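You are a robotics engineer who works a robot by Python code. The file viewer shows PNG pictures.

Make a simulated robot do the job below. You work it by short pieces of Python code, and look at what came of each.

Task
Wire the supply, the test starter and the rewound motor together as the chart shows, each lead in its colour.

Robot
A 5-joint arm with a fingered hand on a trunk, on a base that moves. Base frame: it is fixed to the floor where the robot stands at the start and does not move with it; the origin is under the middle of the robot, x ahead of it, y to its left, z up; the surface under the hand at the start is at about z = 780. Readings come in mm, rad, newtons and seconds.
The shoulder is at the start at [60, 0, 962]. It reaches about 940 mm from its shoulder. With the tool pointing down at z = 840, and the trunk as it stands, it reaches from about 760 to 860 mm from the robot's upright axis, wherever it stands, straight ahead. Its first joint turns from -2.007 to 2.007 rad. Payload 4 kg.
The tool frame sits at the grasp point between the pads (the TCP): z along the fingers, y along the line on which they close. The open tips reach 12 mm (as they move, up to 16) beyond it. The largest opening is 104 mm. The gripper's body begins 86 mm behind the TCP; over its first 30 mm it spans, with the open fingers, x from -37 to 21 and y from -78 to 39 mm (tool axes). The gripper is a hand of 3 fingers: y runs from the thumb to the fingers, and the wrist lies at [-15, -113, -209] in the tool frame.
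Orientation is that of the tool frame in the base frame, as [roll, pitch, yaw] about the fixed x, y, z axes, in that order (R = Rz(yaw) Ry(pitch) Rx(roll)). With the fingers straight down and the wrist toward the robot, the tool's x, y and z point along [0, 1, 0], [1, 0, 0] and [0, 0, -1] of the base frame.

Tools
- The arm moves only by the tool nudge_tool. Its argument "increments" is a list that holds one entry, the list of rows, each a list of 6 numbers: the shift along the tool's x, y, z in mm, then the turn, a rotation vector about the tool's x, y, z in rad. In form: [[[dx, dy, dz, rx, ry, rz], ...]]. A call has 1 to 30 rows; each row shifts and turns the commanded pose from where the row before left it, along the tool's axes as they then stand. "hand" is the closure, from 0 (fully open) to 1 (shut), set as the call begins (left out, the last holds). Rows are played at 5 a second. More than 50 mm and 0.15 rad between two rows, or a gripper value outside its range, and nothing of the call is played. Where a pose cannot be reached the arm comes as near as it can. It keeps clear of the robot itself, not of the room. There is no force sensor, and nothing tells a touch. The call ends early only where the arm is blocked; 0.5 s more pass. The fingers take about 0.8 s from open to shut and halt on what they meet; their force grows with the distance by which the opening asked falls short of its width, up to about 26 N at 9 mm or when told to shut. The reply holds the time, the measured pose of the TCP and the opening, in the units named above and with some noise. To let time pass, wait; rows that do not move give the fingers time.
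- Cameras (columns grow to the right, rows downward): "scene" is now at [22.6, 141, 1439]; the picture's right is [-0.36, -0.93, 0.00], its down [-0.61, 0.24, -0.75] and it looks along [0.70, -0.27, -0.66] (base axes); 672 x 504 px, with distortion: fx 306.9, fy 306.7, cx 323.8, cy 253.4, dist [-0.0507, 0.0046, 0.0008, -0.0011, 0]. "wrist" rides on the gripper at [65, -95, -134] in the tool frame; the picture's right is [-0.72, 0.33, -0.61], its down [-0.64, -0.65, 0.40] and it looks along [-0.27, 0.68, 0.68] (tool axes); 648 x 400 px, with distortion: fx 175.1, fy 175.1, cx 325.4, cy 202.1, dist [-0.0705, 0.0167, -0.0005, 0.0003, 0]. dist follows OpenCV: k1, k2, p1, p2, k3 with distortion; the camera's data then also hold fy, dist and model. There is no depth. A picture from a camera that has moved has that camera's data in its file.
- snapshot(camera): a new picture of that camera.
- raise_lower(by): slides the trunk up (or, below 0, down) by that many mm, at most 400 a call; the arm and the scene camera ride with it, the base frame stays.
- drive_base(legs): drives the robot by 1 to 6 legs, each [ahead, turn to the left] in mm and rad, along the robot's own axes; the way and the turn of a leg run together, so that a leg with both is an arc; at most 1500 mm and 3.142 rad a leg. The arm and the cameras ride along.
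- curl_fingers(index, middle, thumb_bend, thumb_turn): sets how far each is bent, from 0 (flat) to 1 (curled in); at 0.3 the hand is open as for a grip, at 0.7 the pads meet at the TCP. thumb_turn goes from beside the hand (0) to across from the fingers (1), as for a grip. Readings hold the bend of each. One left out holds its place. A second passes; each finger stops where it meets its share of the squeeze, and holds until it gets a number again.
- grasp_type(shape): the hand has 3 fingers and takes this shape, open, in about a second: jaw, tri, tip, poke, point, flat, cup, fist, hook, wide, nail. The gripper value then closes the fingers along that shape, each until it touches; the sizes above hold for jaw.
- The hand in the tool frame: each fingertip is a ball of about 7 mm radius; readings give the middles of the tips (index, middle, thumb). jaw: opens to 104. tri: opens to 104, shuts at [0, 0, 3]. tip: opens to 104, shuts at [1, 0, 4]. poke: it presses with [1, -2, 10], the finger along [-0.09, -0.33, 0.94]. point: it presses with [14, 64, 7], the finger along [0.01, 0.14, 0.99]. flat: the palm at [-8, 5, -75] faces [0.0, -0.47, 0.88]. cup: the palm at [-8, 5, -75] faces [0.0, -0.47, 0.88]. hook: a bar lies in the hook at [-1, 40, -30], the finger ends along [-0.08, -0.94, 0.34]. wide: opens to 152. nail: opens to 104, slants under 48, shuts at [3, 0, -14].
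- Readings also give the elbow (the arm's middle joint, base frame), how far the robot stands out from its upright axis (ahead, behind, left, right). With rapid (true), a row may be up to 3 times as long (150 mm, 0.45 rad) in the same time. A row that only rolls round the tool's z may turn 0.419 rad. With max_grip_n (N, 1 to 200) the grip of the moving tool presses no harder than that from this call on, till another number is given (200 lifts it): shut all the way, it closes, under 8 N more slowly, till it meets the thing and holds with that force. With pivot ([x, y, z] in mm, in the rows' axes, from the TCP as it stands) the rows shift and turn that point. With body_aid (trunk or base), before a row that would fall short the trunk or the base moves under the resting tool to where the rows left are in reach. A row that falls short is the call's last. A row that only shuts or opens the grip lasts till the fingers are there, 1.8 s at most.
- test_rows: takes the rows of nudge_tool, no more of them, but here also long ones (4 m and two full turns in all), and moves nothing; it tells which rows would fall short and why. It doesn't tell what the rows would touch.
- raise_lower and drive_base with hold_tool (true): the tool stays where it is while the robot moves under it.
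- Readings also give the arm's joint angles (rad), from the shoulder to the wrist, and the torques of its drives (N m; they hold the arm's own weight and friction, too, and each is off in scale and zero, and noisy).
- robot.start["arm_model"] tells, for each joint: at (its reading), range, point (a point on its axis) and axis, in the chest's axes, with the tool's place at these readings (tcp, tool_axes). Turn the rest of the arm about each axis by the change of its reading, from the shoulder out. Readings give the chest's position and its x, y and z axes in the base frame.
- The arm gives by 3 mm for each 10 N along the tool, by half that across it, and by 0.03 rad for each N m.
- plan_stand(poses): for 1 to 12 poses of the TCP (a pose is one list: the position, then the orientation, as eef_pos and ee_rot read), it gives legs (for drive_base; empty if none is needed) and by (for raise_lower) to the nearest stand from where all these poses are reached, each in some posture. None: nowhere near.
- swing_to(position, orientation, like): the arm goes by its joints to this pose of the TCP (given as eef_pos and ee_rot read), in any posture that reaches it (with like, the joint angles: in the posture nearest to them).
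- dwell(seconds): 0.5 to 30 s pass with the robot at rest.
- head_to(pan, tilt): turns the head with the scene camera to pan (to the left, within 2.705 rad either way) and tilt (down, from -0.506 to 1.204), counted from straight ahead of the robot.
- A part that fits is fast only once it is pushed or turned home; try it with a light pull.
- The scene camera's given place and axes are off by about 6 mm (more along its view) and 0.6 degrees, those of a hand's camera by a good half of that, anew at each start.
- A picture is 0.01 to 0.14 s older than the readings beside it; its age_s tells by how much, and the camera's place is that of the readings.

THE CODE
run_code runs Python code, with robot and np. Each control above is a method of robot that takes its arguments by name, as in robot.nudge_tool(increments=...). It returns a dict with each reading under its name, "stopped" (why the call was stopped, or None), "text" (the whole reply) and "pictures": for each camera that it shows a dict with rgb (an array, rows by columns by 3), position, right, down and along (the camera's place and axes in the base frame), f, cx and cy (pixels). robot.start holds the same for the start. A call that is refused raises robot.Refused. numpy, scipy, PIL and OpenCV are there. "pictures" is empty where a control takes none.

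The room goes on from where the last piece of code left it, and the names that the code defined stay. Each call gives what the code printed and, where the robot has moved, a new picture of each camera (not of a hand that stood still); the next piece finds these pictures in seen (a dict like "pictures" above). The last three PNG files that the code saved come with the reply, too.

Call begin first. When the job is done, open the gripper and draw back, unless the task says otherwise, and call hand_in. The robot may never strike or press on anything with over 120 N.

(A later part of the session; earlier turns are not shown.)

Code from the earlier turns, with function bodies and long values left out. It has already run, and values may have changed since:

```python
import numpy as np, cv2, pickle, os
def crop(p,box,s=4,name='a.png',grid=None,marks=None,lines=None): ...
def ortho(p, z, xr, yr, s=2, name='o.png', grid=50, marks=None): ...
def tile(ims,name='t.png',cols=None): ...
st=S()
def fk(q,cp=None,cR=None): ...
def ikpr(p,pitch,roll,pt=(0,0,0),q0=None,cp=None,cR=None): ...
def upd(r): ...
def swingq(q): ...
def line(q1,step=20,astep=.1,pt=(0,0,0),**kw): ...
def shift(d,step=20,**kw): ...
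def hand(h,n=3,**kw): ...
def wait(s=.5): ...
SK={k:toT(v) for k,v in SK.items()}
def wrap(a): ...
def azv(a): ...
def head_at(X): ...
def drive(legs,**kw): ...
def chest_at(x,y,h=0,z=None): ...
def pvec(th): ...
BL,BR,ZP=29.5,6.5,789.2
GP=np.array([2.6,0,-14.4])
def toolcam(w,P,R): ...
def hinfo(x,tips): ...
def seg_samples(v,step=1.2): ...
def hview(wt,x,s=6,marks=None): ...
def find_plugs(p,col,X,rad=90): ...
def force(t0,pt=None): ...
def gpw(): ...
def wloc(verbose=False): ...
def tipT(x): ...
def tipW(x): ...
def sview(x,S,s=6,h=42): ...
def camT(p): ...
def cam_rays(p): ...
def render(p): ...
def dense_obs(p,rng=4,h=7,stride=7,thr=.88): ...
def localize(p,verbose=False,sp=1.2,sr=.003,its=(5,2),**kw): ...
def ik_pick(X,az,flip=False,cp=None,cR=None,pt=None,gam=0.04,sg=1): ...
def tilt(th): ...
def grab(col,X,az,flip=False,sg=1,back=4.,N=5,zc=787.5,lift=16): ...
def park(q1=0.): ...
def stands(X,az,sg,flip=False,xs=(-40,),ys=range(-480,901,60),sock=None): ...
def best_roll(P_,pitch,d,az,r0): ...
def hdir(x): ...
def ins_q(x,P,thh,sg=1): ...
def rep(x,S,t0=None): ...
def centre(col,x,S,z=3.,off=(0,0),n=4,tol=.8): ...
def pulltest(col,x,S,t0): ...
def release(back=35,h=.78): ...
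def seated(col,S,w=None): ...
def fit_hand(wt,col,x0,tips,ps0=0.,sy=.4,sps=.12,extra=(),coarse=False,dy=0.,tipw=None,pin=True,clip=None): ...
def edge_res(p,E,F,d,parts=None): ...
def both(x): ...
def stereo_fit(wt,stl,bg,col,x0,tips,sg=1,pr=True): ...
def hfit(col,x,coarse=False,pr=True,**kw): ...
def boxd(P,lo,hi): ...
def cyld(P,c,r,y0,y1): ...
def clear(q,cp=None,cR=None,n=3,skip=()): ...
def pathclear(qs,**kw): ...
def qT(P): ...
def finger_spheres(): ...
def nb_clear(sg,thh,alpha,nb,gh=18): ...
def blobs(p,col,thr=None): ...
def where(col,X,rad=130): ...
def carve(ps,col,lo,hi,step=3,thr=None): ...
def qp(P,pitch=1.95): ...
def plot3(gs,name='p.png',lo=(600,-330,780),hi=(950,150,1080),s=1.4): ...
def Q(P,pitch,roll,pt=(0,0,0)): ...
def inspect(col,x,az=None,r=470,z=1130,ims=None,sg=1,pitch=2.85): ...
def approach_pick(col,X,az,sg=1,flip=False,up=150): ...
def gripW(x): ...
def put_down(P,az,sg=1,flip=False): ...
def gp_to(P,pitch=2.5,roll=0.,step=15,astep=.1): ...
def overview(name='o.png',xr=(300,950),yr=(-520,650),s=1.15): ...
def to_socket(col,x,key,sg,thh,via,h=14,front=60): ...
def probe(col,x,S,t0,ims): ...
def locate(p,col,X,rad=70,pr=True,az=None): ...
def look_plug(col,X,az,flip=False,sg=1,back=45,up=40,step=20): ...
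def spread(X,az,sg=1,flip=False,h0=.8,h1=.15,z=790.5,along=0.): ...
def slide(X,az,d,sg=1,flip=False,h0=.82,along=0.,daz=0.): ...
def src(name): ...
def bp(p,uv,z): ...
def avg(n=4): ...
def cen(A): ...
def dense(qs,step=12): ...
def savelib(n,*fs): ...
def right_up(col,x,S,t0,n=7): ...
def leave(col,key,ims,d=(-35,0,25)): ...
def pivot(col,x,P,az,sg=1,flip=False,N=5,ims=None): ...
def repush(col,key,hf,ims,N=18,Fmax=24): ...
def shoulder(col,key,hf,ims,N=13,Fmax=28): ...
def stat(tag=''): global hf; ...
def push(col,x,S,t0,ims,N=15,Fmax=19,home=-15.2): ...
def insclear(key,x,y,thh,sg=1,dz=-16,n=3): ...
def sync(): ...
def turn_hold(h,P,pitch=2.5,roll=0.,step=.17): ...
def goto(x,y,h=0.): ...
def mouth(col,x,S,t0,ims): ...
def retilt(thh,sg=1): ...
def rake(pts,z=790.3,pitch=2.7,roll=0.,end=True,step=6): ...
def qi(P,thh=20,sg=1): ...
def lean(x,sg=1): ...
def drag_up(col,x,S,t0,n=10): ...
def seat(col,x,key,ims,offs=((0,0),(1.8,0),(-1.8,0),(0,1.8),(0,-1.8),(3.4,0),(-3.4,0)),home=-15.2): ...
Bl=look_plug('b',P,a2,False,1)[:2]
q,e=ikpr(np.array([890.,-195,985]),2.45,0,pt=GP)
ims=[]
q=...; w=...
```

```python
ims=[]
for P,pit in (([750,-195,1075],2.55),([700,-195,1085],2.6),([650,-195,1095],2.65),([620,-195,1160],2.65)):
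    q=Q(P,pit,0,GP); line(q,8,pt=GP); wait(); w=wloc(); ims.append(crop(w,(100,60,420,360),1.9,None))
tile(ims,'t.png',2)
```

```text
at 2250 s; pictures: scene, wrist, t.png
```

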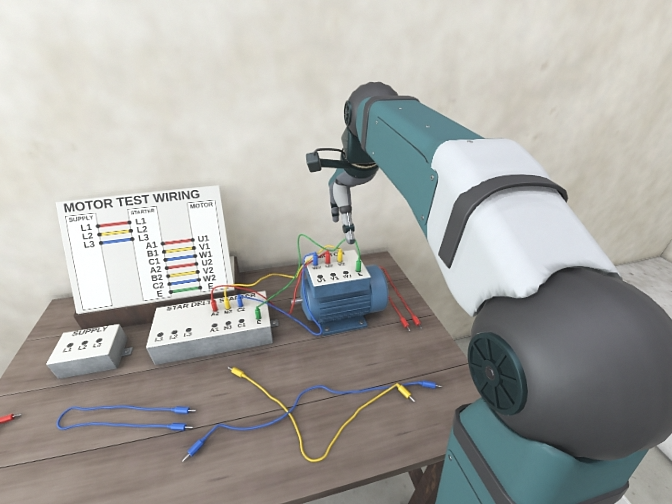

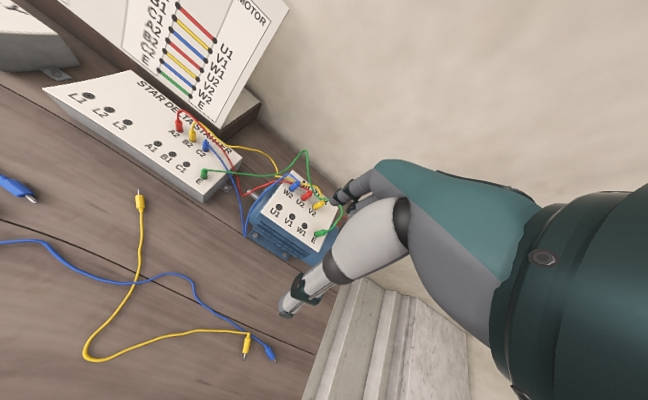

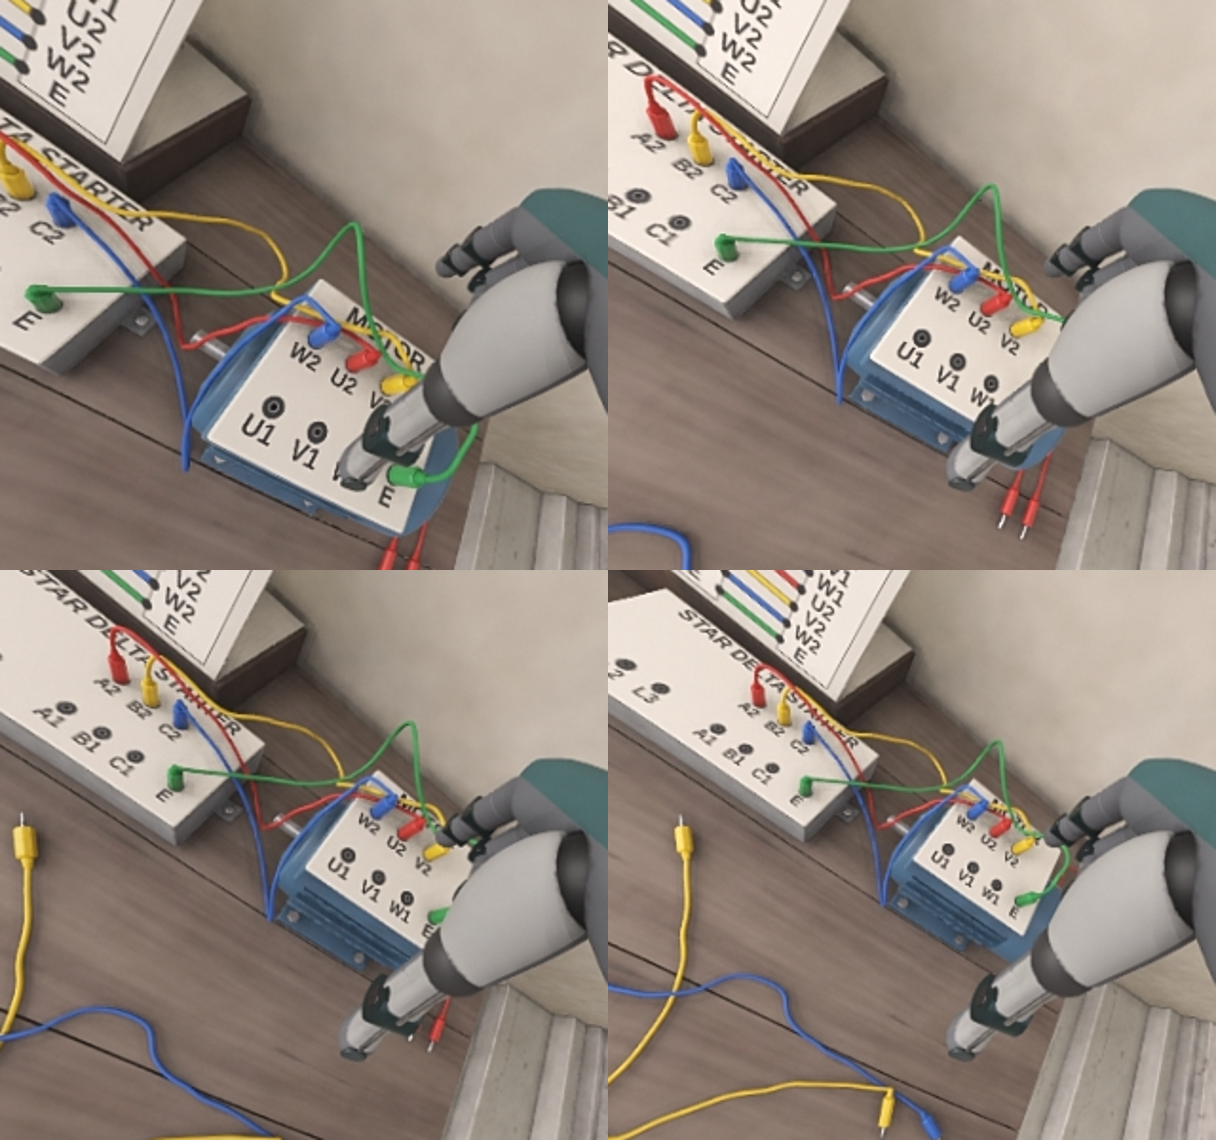

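```python
upd(robot.grasp_type(shape='nail')); hand(.76,4); park(0.)
X,az=Bl
for y in (-300,-240,-184,-100,0):
    cp,cR=chest_at(-30,y); print(y,[round(tilt(ik_pick(X,az-np.radians(d),False,cp,cR)[1])) for d in (0,8)])
    for thh in (18,22): print('   ',thh,insclear('C1',-30,y,thh))
```

```text
-300 [3, 9]
    18 (28, 0, [(-1, 'thIP', 'plugtE'), (12, 'thIP', 'starter'), (39, 'iDIP', 'plugB2')])
    22 (28, 0, [(0, 'thIP', 'plugtE'), (13, 'iDIP', 'starter'), (38, 'iDIP', 'plugB2')])
-240 [0, 6]
    18 (24, 0, [(2, 'thIP', 'plugtE'), (12, 'thIP', 'starter'), (36, 'iDIP', 'plugB2')])
    22 (24, 0, [(3, 'thIP', 'plugtE'), (13, 'iDIP', 'starter'), (36, 'iDIP', 'plugB2')])
-184 [-3, 3]
    18 (19, 0, [(5, 'thIP', 'plugtE'), (12, 'thIP', 'starter'), (34, 'iDIP', 'plugB2')])
    22 (19, 0, [(5, 'thIP', 'plugtE'), (13, 'iDIP', 'starter'), (33, 'iDIP', 'plugB2')])
-100 [-10, -3]
    18 (13, 0, [(10, 'thIP', 'plugtE'), (12, 'thIP', 'starter'), (30, 'iDIP', 'plugB2')])
    22 (13, 0, [(10, 'thIP', 'plugtE'), (13, 'iDIP', 'starter'), (29, 'iDIP', 'plugB2')])
0 [-19, -12]
    18 (5, 0, [(12, 'thIP', 'starter'), (15, 'thIP', 'plugtE'), (25, 'iDIP', 'plugB2')])
    22 (4, 0, [(13, 'iDIP', 'starter'), (15, 'thIP', 'plugtE'), (25, 'iDIP', 'plugB2')])
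at 2255 s; pictures: scene, wrist
```

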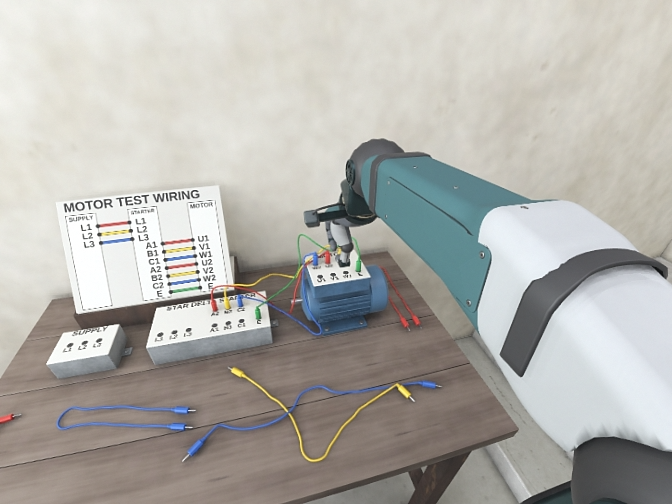

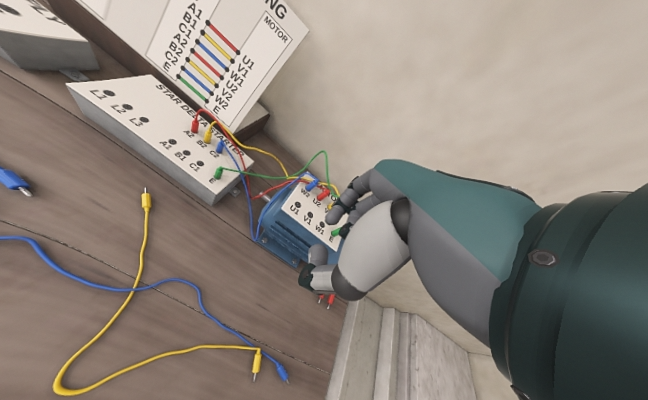

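```python
code='''
def pivot(col,x,P,az,sg=1,flip=False,N=3,Nc=10):
    """presses the held plug flat on the bench at P with the pin along az, under a light pinch, so that it turns in the pinch"""
    P=np.array([P[0],P[1],790.]); q,th,e=ik_pick(P+[0,0,22],az,flip,sg=sg); assert e<1,(q,e); line(q,12,.08,pt=GP); hand(1.0,2,max_grip_n=N+2)
    q,th,e=ik_pick(P+[0,0,6],az,flip,sg=sg); line(q,4,pt=GP); wait(); t0=st.tau.copy(); hand(1.0,2,max_grip_n=N)
    for h in (0.,-2,-3.5,-5):
        q,th,e=ik_pick(P+[0,0,h],az,flip,sg=sg); assert e<1,(q,e); line(q,3,pt=GP); wait(); F=force(t0)
        if F[2]>3: break
    print('pivot: tilt %.0f'%tilt(th),h,F.round(1),st.w); hand(1.0,2,max_grip_n=5); shift([0,0,18],8); hand(1.0,2,max_grip_n=Nc); wait()
    mid=(st.tips[0]+st.tips[2])/2; return hfit(col,np.r_[mid+pvec(th)*(BL/2+4),th,0],True)
'''
open('/workdir/runs/start0/lib25.py','a').write(code); exec(code)
drive([[-110,0]]); goto(-45,-20,0); X,az=Bl
X,az=approach_pick('b',X,az,1,False,up=130); ag=az-np.radians(7); print(tilt(ik_pick(X,ag)[1]),clear(ik_pick(X,ag)[0],skip=('table',))); ortho(st.wl,786,(350,600),(20,270),3.5,'a.png')
```

```text
base [-46.105 -21.181  -0.001]
plug [441.8 144. ] 131.7 rms 0.065 others []
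-12.085346334156284 [(173, 'palm4', 'starter'), (254, 'palm4', 'supply'), (263, 'palm4', 'plugtE')]
at 2268 s; pictures: scene, wrist, a.png
```

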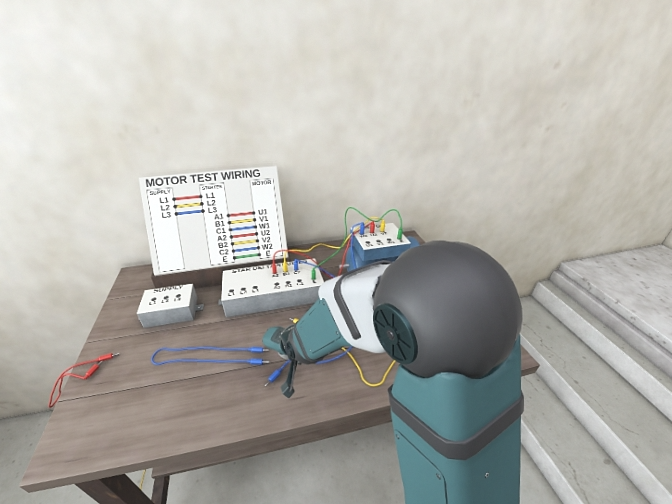

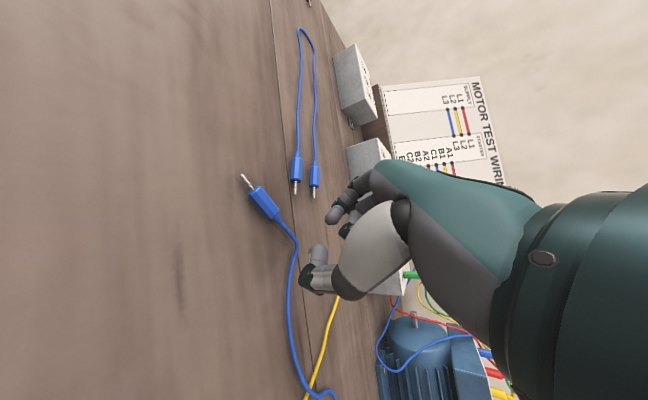

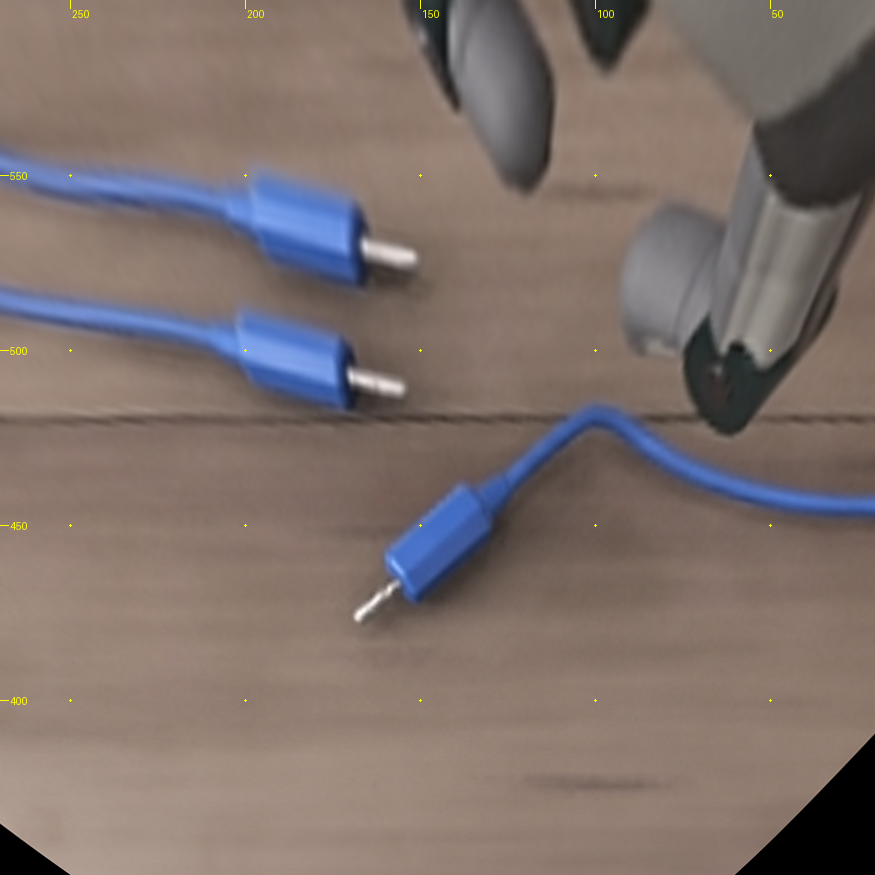

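```python
xh=grab('b',X,ag,False,1,back=4)
P=np.array([440.,110]); a2=np.radians(76); print(tilt(ik_pick(np.r_[P,790],a2)[1]))
xh=pivot('b',xh,P,a2); tile([hview(st.wt,xh,6)],'t.png')
```

```text
tilt -12 at [-0.2 -0.3 -1.5] F [ 0.1 -0.3  1.8] 219
th -6.4 psi -0.1 face 16.8 off [-0. -1. -0.] tip [ 35.9  -2.6 -18.5] 0.18 57 w 7.9
23.894923152372726
pivot: tilt 24 -5 [ 1.8 -2.3  4.9] 7.7
th 29.0 psi 0.0 face 17.2 off [-0.7 -0.8  1.3] tip [31.2 -3.4  3.3] 0.28 58 w 6.5
at 2292 s; pictures: scene, wrist, t.png
```

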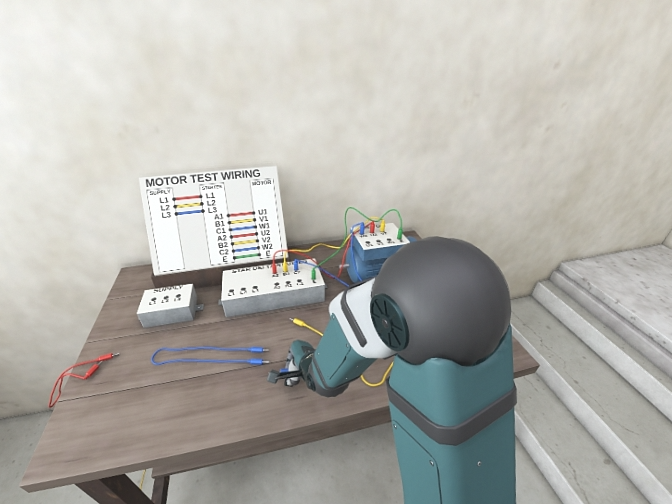

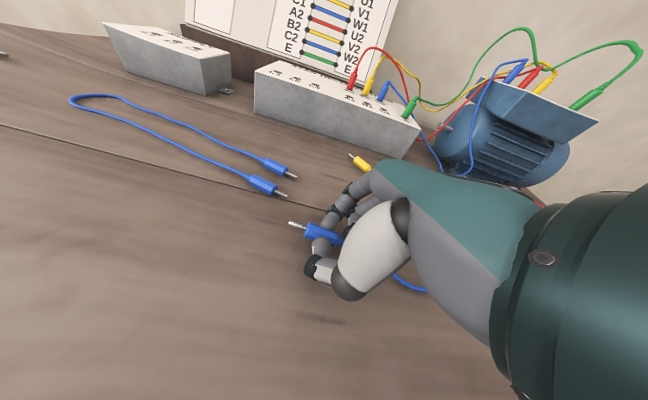

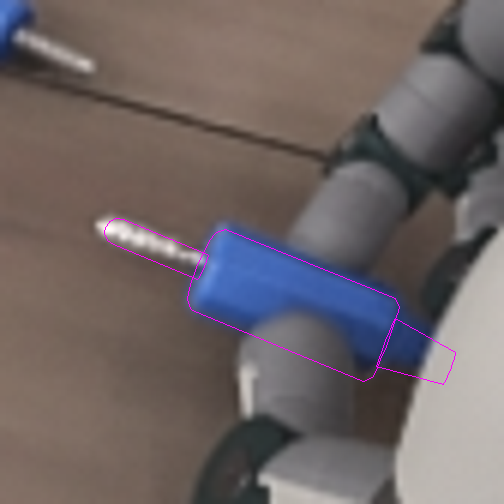

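```python
shift([0,0,60],12); gp_to([470,40,930],2.6,.2,18,.1)
ims=[]; xh=inspect('b',xh,np.radians(2),r=490,z=1010,ims=ims,sg=1); S_=SK['C1']
xh=to_socket('b',xh,'C1',1,22,[590,60,930]); ims.append(sview(xh,S_,4)); head_at([560,-100,850]); wait(); tile(ims,'t.png')
```

```text
stereo th 13.7 psi -2.4 face 17.1 off [ 0.  -0.8 -0.3] tip [35.2 -4.6 -6.4] res 13.9 151
 landmarks 296 251 roll -0.1
clear (90, 'thIP', 'table')
th 1.6 psi -2.4 face 17.4 off [-0.  -1.  -0.1] tip [ 36.3  -4.6 -12.8] 0.11 57 w 5.9
clear (46, 'iDIP', 'starter')
clear (10, 'thIP', 'plugtE') final [(4, 'thIP', 'plugtE'), (10, 'iDIP', 'starter'), (14, 'iDIP', 'plugB2')]
th 3.6 psi -2.5 face 17.2 off [-0.  -1.  -0.1] tip [ 36.1  -4.6 -11.6] 0.13 58 w 5.9
 tip [ 2.1 -0.5 15. ] dir [-0.29  0.14] th 4 F None w 5.9 nl 176 fit 0.13/58
at 2317 s; pictures: scene, wrist, t.png
```

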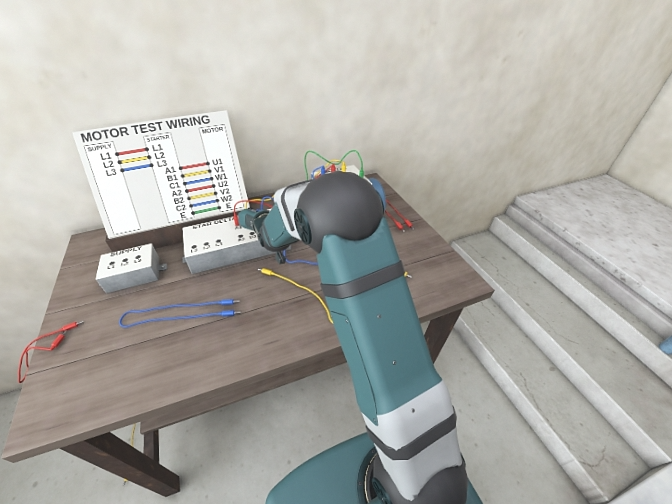

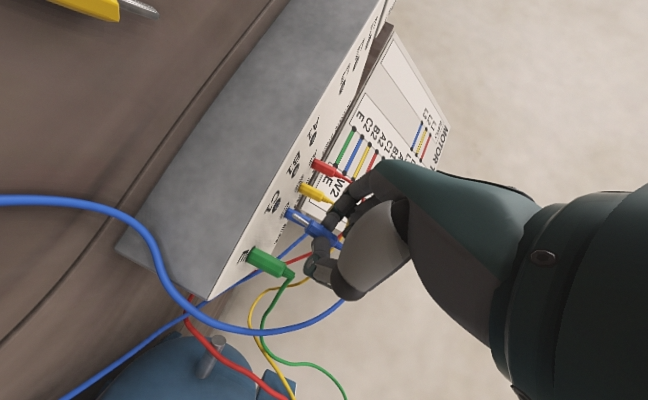

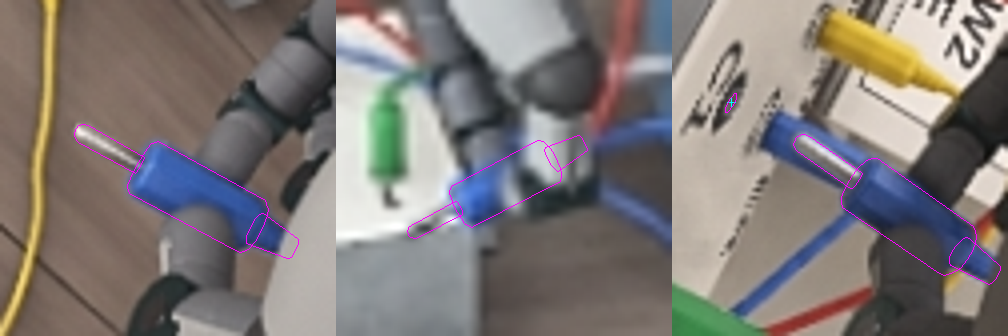

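```python
ims=[]; xh,ok=seat('b',xh,'C1',ims,offs=((0,0),(1.8,0),(-1.8,0))); print(hinfo(xh,st.tips)); tile(ims,'t.png')
```

```text
tip [-0.8  0.1  5.1] dir [-0.29  0.14] th 3 F None w 5.9 nl 121 fit 0.16/55
 tip [-0.1 -1.2  4.6] dir [-0.3   0.14] th 3 F None w 5.9 nl 126 fit 0.18/50
 tip [-0.1  0.2  6.4] dir [-0.31  0.15] th 2 F None w 5.9 nl 119 fit 0.21/47
 tip [1.1 0.3 4.2] dir [-0.3   0.15] th 2 F [-0.1 -0.2  0.1] w 5.9 nl 109 fit 0.16/42
 tip [-0.4  0.5 -0.5] dir [-0.29  0.14] th 3 F [-1.1  0.4  0.2] w 5.9 nl 100 fit 0.22/58
 tip [ 0.2 -0.2 -2. ] dir [-0.27  0.12] th 5 F [-0.3 -0.2  0.3] w 5.9 nl 102 fit 0.13/57
 tip [ 0.9 -0.3 -3.5] dir [-0.25  0.11] th 6 F [-0.  -0.1  1.5] w 5.9 nl 91 fit 0.16/57
 tip [ 1.6  0.4 -3.2] dir [-0.25  0.11] th 6 F [ 0.4 -0.4  3.6] w 6.0 nl 86 fit 0.21/50
 tip [ 0.6 -0.4 -3.5] dir [-0.19  0.07] th 11 F [ 1.8 -0.2  3.1] w 6.5 nl 90 fit 0.22/53
 tip [ 4.1 -2.2 -4. ] dir [-0.04 -0.02] th 21 F [ 3.  -0.5  2. ] w 6.5 nl 89 fit 0.42/54
 tip [ 1.6 -0.8 -5.2] dir [-0.03 -0.02] th 21 F [2.5 0.9 4.6] w 5.2 nl 82 fit 0.28/54
 tip [ 0.2 -0.4 -7.9] dir [-0.04 -0.02] th 20 F [3.4 0.8 3.4] w 5.2 nl 77 fit 0.27/58
 tip [ 0.5 -0.5 -9.7] dir [-0.04 -0.02] th 20 F [1.4 0.  5.4] w 5.2 nl 76 fit 0.24/54
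 tip [ 0.4 -1.  -9.7] dir [-0.03 -0.02] th 21 F [-0.5  0.   8.2] w 5.2 nl 77 fit 0.26/52
 tip [  0.3  -0.7 -10.8] dir [-0.03 -0.02] th 21 F [ 1.8 -1.3 10.2] w 5.2 nl 72 fit 0.17/50
 tip [  1.6  -0.8 -10.5] dir [-0.02 -0.03] th 22 F [ 0.9 -1.3 12.3] w 5.3 nl 74 fit 0.19/52
 tip [  1.7  -1.1 -13.6] dir [-0.01 -0.03] th 22 F [ 0.8 -0.2 13.1] w 5.3 nl 74 fit 0.31/54
 tip [  2.6  -1.5 -14.7] dir [ 0.01 -0.04] th 23 F [-0.4 -1.6 14.4] w 5.4 nl 72 fit 0.26/52
 tip [  0.3  -1.  -16.7] dir [-0.05 -0.01] th 20 F [-1.  -1.3  9.9] w 5.7 nl 66 fit 0.28/50
 tip [  0.6  -0.8 -16.6] dir [-0.04 -0.01] th 20 F [-1.2 -1.3 13.4] w 5.8 nl 63 fit 0.22/50
 tip [ -0.7  -0.7 -16.6] dir [-0.08  0.  ] th 18 F [-1.8  0.6 -2.5] w 5.4 nl 69 fit 0.25/53
holds True
th 20.0 psi -2.4 face 11.6 off [ 0.2 -0.7 -0.6] tip [30.5 -4.4 -5.5]
at 2333 s; pictures: scene, wrist, t.png
```

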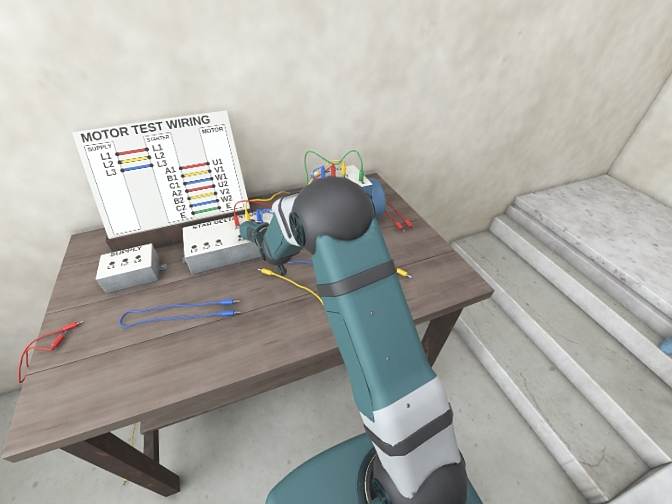

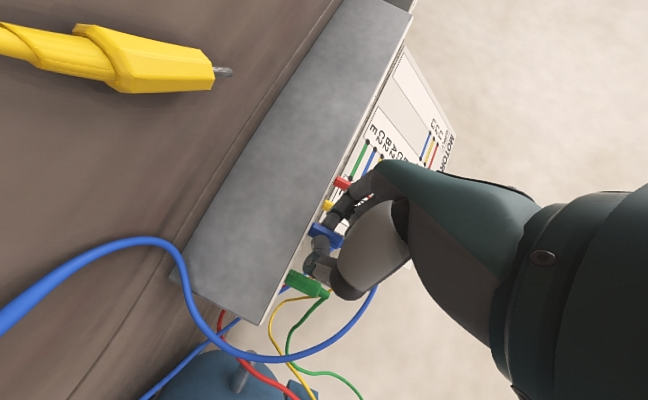

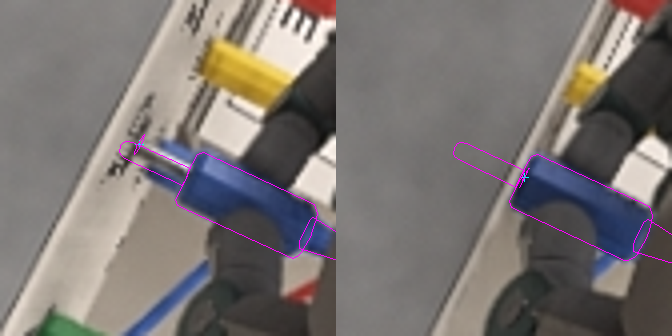

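```python
ims=[]; leave('b','C1',ims,d=(-30,15,25)); tile(ims,'t.png')
gp_to([540,60,1080],2.3,-.3,25,.12); park(1.0); head_at([560,-150,800]); wait(); sc=overview('o.png',(300,760),(-530,250),1.5)
```

```text
seat 0.1
at 2348 s; pictures: scene, wrist, t.png, o.png
```

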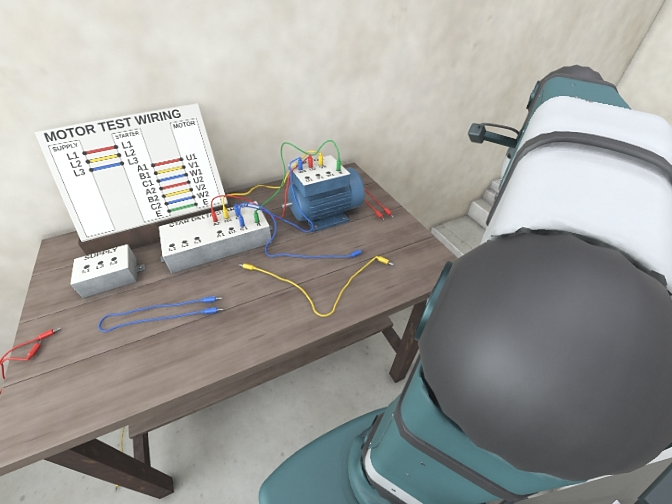

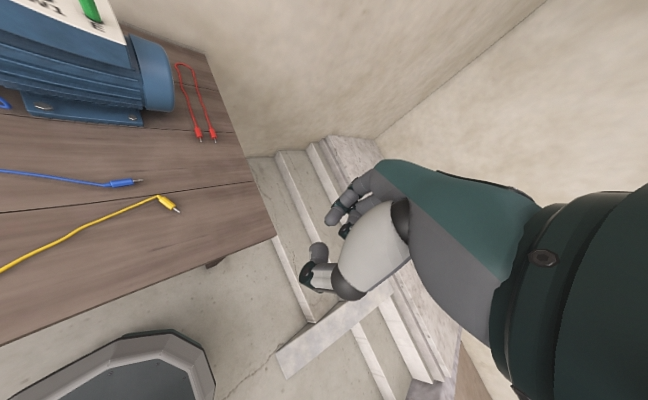

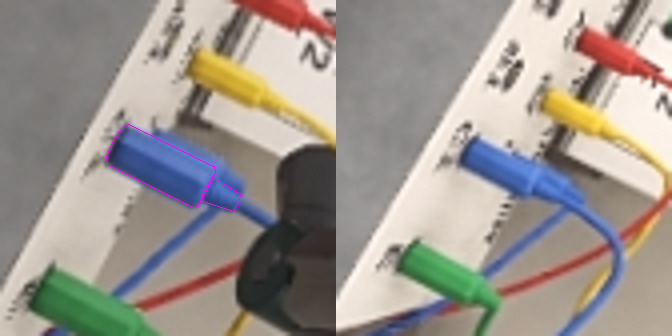

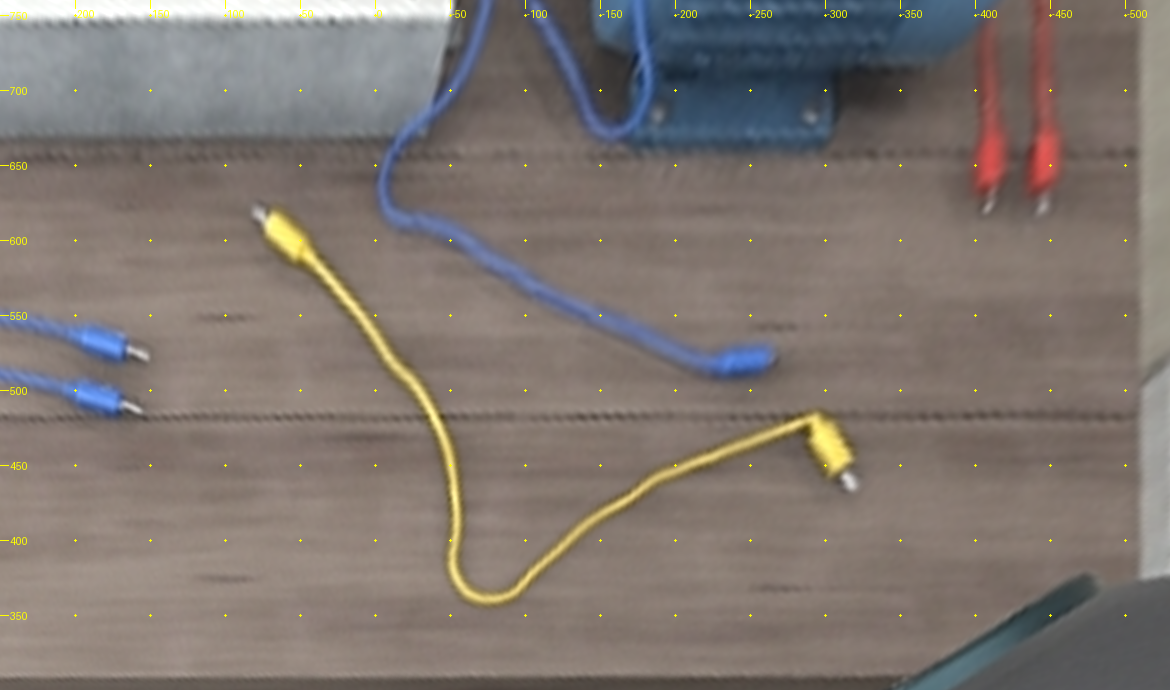

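```python
X,az,e=locate(sc,'b',np.array([520.,-248,ZP]),25,az=np.radians(-85))
for x in (20,55):
  for y in (-380,-320,-260):
    cp,cR=chest_at(x,y)
    for d in (0,8):
        q,th,e=ik_pick(X,az-np.radians(d),True,cp,cR); q2,_,e2=ik_pick(X-azv(az)*45+[0,0,40],az,True,cp,cR); print((x,y),d,round(tilt(th)),round(e),round(e2),q.round(2),clear(q,cp,cR,2,skip=('table',)))
    print('     ',insclear('W1',x,y,22))
```

```text
plug [ 516.7 -243.4] -86.7 rms 0.085 others []
(20, -380) 0 14 0 0 [-0.36  0.88  1.33  1.65 -2.76] [(-8, 'wrist', 'tbox'), (34, 'wrist', 'motor')]
(20, -380) 8 23 0 0 [-0.37  0.94  1.26  1.72 -2.56] [(-20, 'wrist', 'tbox'), (19, 'wrist', 'motor')]
      (14, 0, [(6, 'thIP', 'plugmE'), (12, 'iDIP', 'tbox'), (26, 'iDIP', 'plugU2')])
(20, -320) 0 8 0 0 [-0.23  0.81  1.45  1.58 -2.93] [(-7, 'wrist', 'tbox'), (36, 'cam', 'motor')]
(20, -320) 8 15 0 0 [-0.24  0.85  1.4   1.62 -2.74] [(-17, 'wrist', 'tbox'), (28, 'wrist', 'motor')]
      (9, 0, [(9, 'thIP', 'plugmE'), (12, 'iDIP', 'tbox'), (23, 'iDIP', 'plugU2')])
(20, -260) 0 6 23 0 [-0.12  0.78  1.49  1.56 -2.98] [(-8, 'wrist', 'tbox'), (38, 'wrist', 'motor')]
(20, -260) 8 8 0 0 [-0.09  0.79  1.48  1.57 -2.92] [(-12, 'wrist', 'tbox'), (34, 'wrist', 'motor')]
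      (3, 0, [(12, 'iDIP', 'tbox'), (13, 'thIP', 'plugmE'), (20, 'iDIP', 'plugU2')])
(55, -380) 0 16 0 0 [-0.39  0.8   1.49  1.58 -2.72] [(-8, 'wrist', 'tbox'), (33, 'wrist', 'motor')]
(55, -380) 8 24 0 0 [-0.4   0.86  1.42  1.65 -2.52] [(-20, 'wrist', 'tbox'), (16, 'wrist', 'motor')]
      (15, 0, [(6, 'thIP', 'plugmE'), (12, 'iDIP', 'tbox'), (26, 'iDIP', 'plugU2')])
(55, -320) 0 9 0 0 [-0.25  0.73  1.6   1.51 -2.9 ] [(-7, 'wrist', 'tbox'), (37, 'cam', 'motor')]
(55, -320) 8 16 0 0 [-0.26  0.77  1.56  1.55 -2.71] [(-17, 'wrist', 'tbox'), (26, 'wrist', 'motor')]
      (9, 0, [(9, 'thIP', 'plugmE'), (12, 'iDIP', 'tbox'), (23, 'iDIP', 'plugU2')])
(55, -260) 0 6 21 0 [-0.13  0.7   1.65  1.48 -2.98] [(-7, 'wrist', 'tbox'), (38, 'wrist', 'motor')]
(55, -260) 8 8 0 0 [-0.1   0.71  1.64  1.49 -2.91] [(-13, 'wrist', 'tbox'), (34, 'wrist', 'motor')]
      (3, 0, [(12, 'iDIP', 'tbox'), (13, 'thIP', 'plugmE'), (20, 'iDIP', 'plugU2')])
at 2348 s; pictures: none, as the robot has not moved
```

```python
park(0.); goto(-30,-200,0)
P=np.array([460.,-120,ZP]); a2=np.radians(-105)
q,th,e=ik_pick(P,a2,True); print('flip',tilt(th),e,clear(q,skip=('table',))); q,th,e=ik_pick(P,a2,False,sg=-1); print('fwd',tilt(th),e)
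X,az=approach_pick('b',X,az,-1,False,up=130); print(tilt(ik_pick(X,az,sg=-1)[1]))
xh=grab('b',X,az,False,-1,back=4)
hand(1.0,2,max_grip_n=8); shift([0,0,25],10); put_down(P,a2,-1,False)
X,az,w=look_plug('b',P,a2,False,-1); ortho(w,786,(350,600),(-250,0),3.5,'a.png')
```

```text
base [ -32.397 -201.39     0.025]
flip 26.451988217685557 0.0002493068157310305 [(69, 'wrist', 'starter'), (71, 'wrist', 'motor'), (72, 'wrist', 'tbox')]
fwd -18.410874927773094 0.0002525092993804365
plug [ 516.2 -243.8] -84.6 rms 0.044 others []
9.570555824835333
tilt 9 at [-0.8  0.4 -2.2] F [ 0.2 -1.5  1.9] None
th 170.2 psi 0.1 face 19.4 off [-0.2 -0.9 -1.1] tip [-32.4  -2.6  -9.2] 0.15 54 w 7.4
down [ 4.   0.7 -4.8]
plug [ 449.8 -122.5] -104.4 rms 0.044 others []
at 2382 s; pictures: scene, wrist, a.png
```

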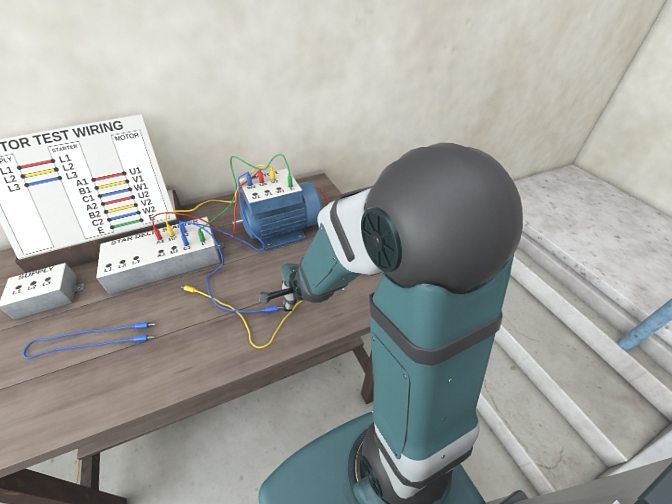

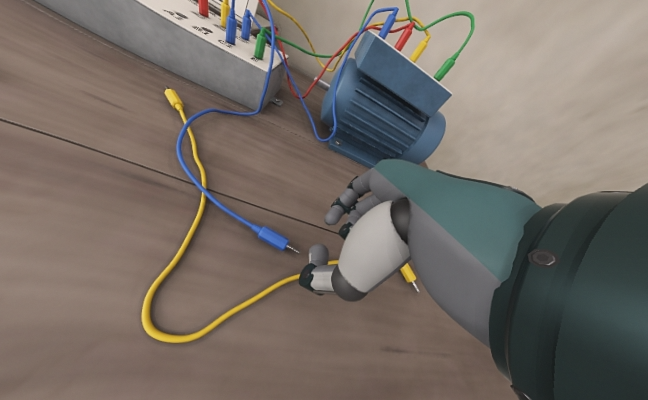

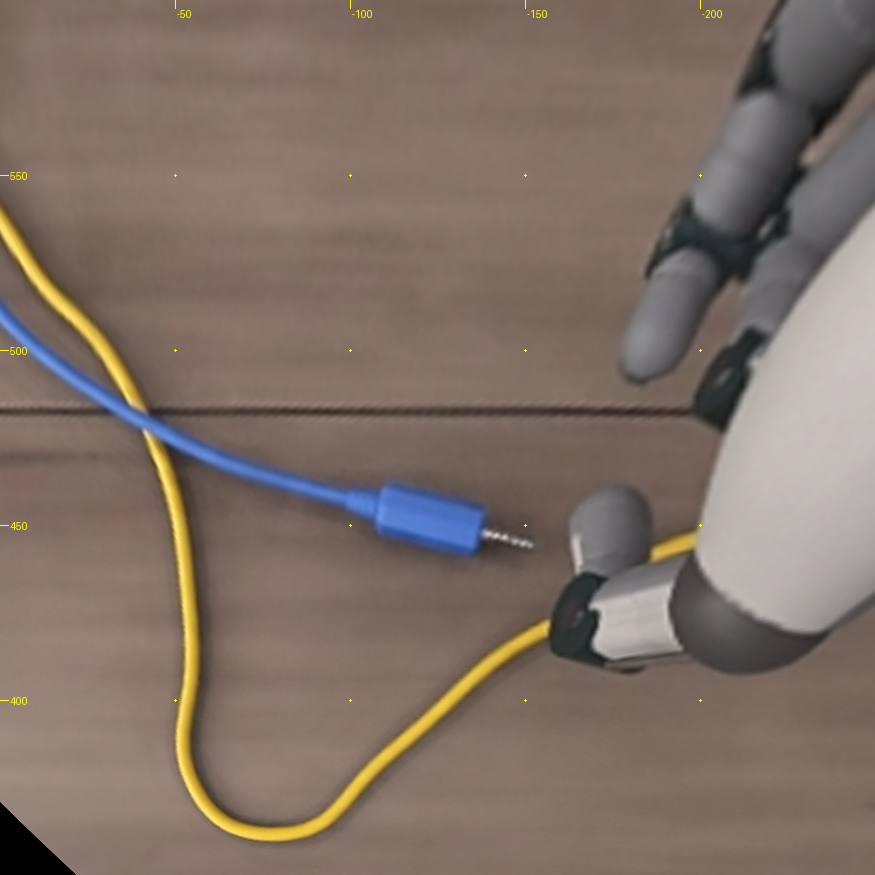

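```python
shift([0,0,110],25)
X,az=approach_pick('b',X,az,1,True,up=125)
xh=grab('b',X,az,True,1,back=4)
hand(1.0,2,max_grip_n=10); shift([0,0,50],10); gp_to([460,-130,920],3.5,-2.0,15,.1); gp_to([490,-140,1010],2.85,-.9,15,.1); wait(); xh=hfit('b',xh,True)
ims=[]; xh=inspect('b',xh,np.radians(3),r=490,z=1090,ims=ims,sg=1); tile(ims,'t.png')
```

```text
Traceback (most recent call last):
  File "code217", line 2, in <module>
    X,az=approach_pick('b',X,az,1,True,up=125)
         ~~~~~~~~~~~~~^^^^^^^^^^^^^^^^^^^^^^^^
AssertionError: (array([-0.316,  0.779,  1.212,  1.987, -2.381]), np.float64(5.768412154646227))
at 2384 s; pictures: scene, wrist
```

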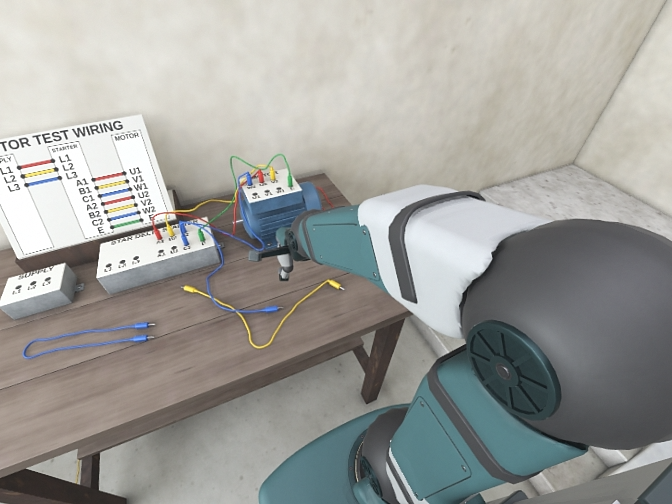

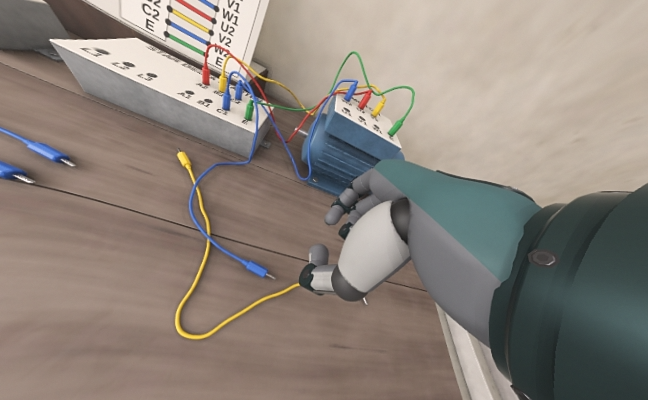

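```python
code='''
def approach_pick(col,X,az,sg=1,flip=False,up=140):
    for u in range(int(up),79,-10):
        q,th,e=ik_pick(X-sg*azv(az)*45+[0,0,u],az,flip,sg=sg)
        if e<1: break
    assert e<1,(q,e); swingq(q); st.ps=None
    X,az2,w=look_plug(col,X,az,flip,sg)
    if abs(wrap(az2-az))>2.4: az2=wrap(az2+np.pi)
    return X,az2
'''
open('/workdir/runs/start0/lib25.py','a').write(code); exec(code)
X,az=approach_pick('b',X,az,1,True,up=125)
xh=grab('b',X,az,True,1,back=4)
hand(1.0,2,max_grip_n=10); shift([0,0,50],10); gp_to([460,-130,920],3.5,-2.0,15,.1); gp_to([490,-140,1010],2.85,-.9,15,.1); wait(); xh=hfit('b',xh,True)
ims=[]; xh=inspect('b',xh,np.radians(3),r=490,z=1090,ims=ims,sg=1); tile(ims,'t.png')
```

```text
plug [ 452.7 -122.4] -104.1 rms 0.071 others []
tilt 26 at [ 0.1  0.  -1.3] F [ 1.1 -0.2  4.2] None
th 26.7 psi -0.0 face 19.4 off [ 0.1 -1.  -0.3] tip [34.9 -2.7  2.2] 0.16 63 w 7.7
th 23.8 psi 0.0 face 19.2 off [-0.2 -0.9  0.4] tip [35.4 -2.7  1.1] 0.17 55 w 7.1
stereo th 8.5 psi -3.4 face 20.3 off [-0.  -0.9 -0.1] tip [39.2 -4.8 -8.3] res 13.7 201
 landmarks 171 258 roll 0.0
at 2416 s; pictures: scene, wrist, t.png
```

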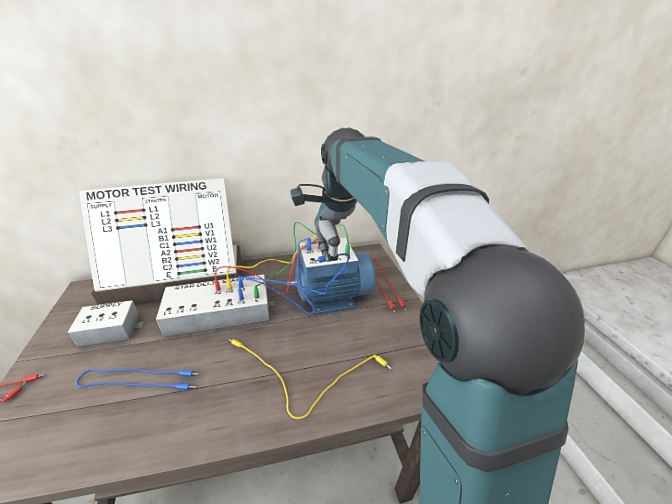

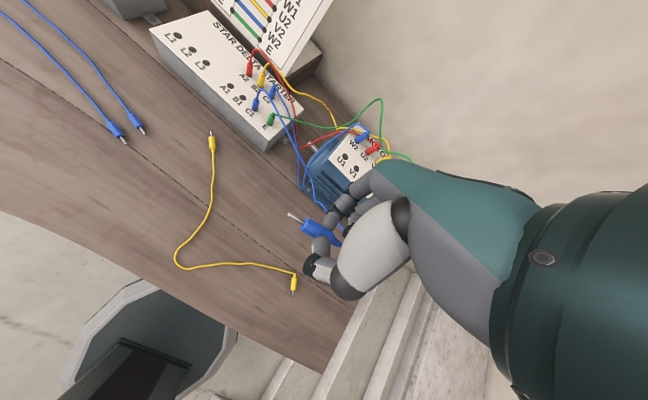

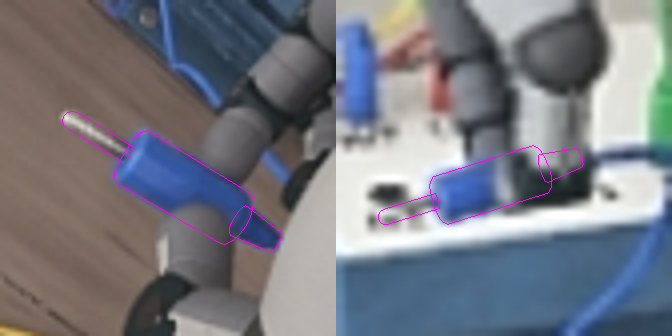

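```python
S_=SK['W1']; gp_to([520,-280,1140],2.4,0.1,16,.1)
q=ins_q(xh,[555,-295,1100],22,1); line(q,14,.08,pt=GP); wait(); xh=hfit('b',xh,True); head_at([650,-150,1000]); wait()
```

```text
th 0.6 psi -3.4 face 20.8 off [-0.1 -0.9 -0. ] tip [ 40.1  -4.9 -13.1] 0.1 70 w 7.1
at 2425 s; pictures: scene, wrist
```

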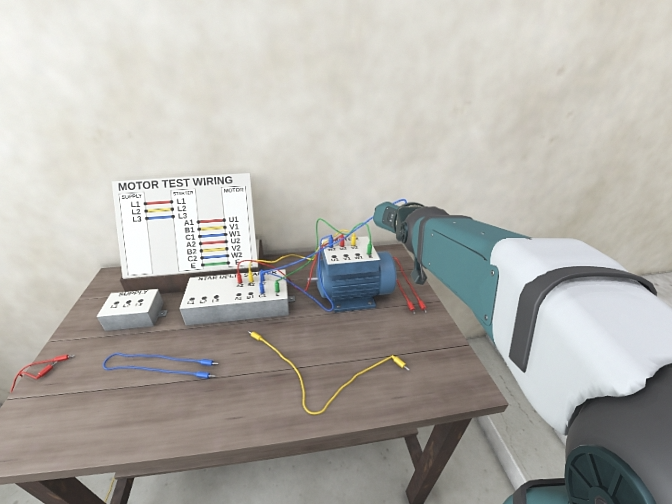

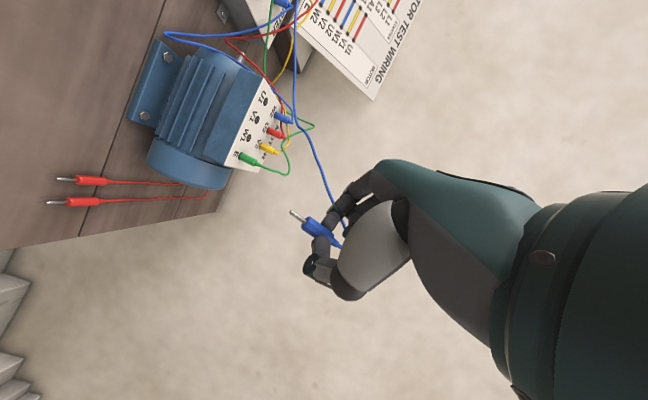

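```python
ims=[]
for P in ([630,-270,1080],[695,-235,1050],[700,-235,1000]):
    q=ins_q(xh,P,20,1); print(clear(q,n=2)); line(q,12,.08,pt=GP); wait(); xh=hfit('b',xh,True); ims.append(crop(st.wl,(120,30,420,310),2,None))
q=ins_q(xh,S_+[0,0,13],20,1); print(clear(q)); line(q,8,.08,pt=GP); wait(); xh=hfit('b',xh); rep(xh,S_); ims.append(sview(xh,S_,6)); tile(ims,'t.png',2)
```

```text
[(90, 'thIP', 'table'), (122, 'iDIP', 'plugmE')]
th -0.5 psi -3.4 face 20.8 off [-0.1 -0.9 -0. ] tip [ 40.1  -4.9 -13.8] 0.1 69 w 7.1
[(87, 'thIP', 'plugmE'), (87, 'iDIP', 'plugU2')]
th -0.7 psi -3.4 face 20.8 off [-0.1 -0.9  0.1] tip [ 40.1  -4.8 -13.8] 0.12 69 w 7.1
[(39, 'thIP', 'plugmE'), (40, 'iDIP', 'plugU2')]
th -0.9 psi -3.4 face 20.7 off [-0.  -0.5  0.2] tip [ 40.1  -4.8 -13.9] 0.17 69 w 7.1
[(11, 'thIP', 'plugmE'), (14, 'iDIP', 'plugU2'), (22, 'iPIP', 'plugW2')]
th -1.2 psi -3.4 face 20.8 off [-0.  -0.5 -0.1] tip [ 40.2  -4.9 -14.3] 0.08 69 w 7.1
 tip [ 0.4  0.5 14.2] dir [-0.31  0.19] th -1 F None w 7.1 nl 142 fit 0.08/69
at 2434 s; pictures: scene, wrist, t.png
```

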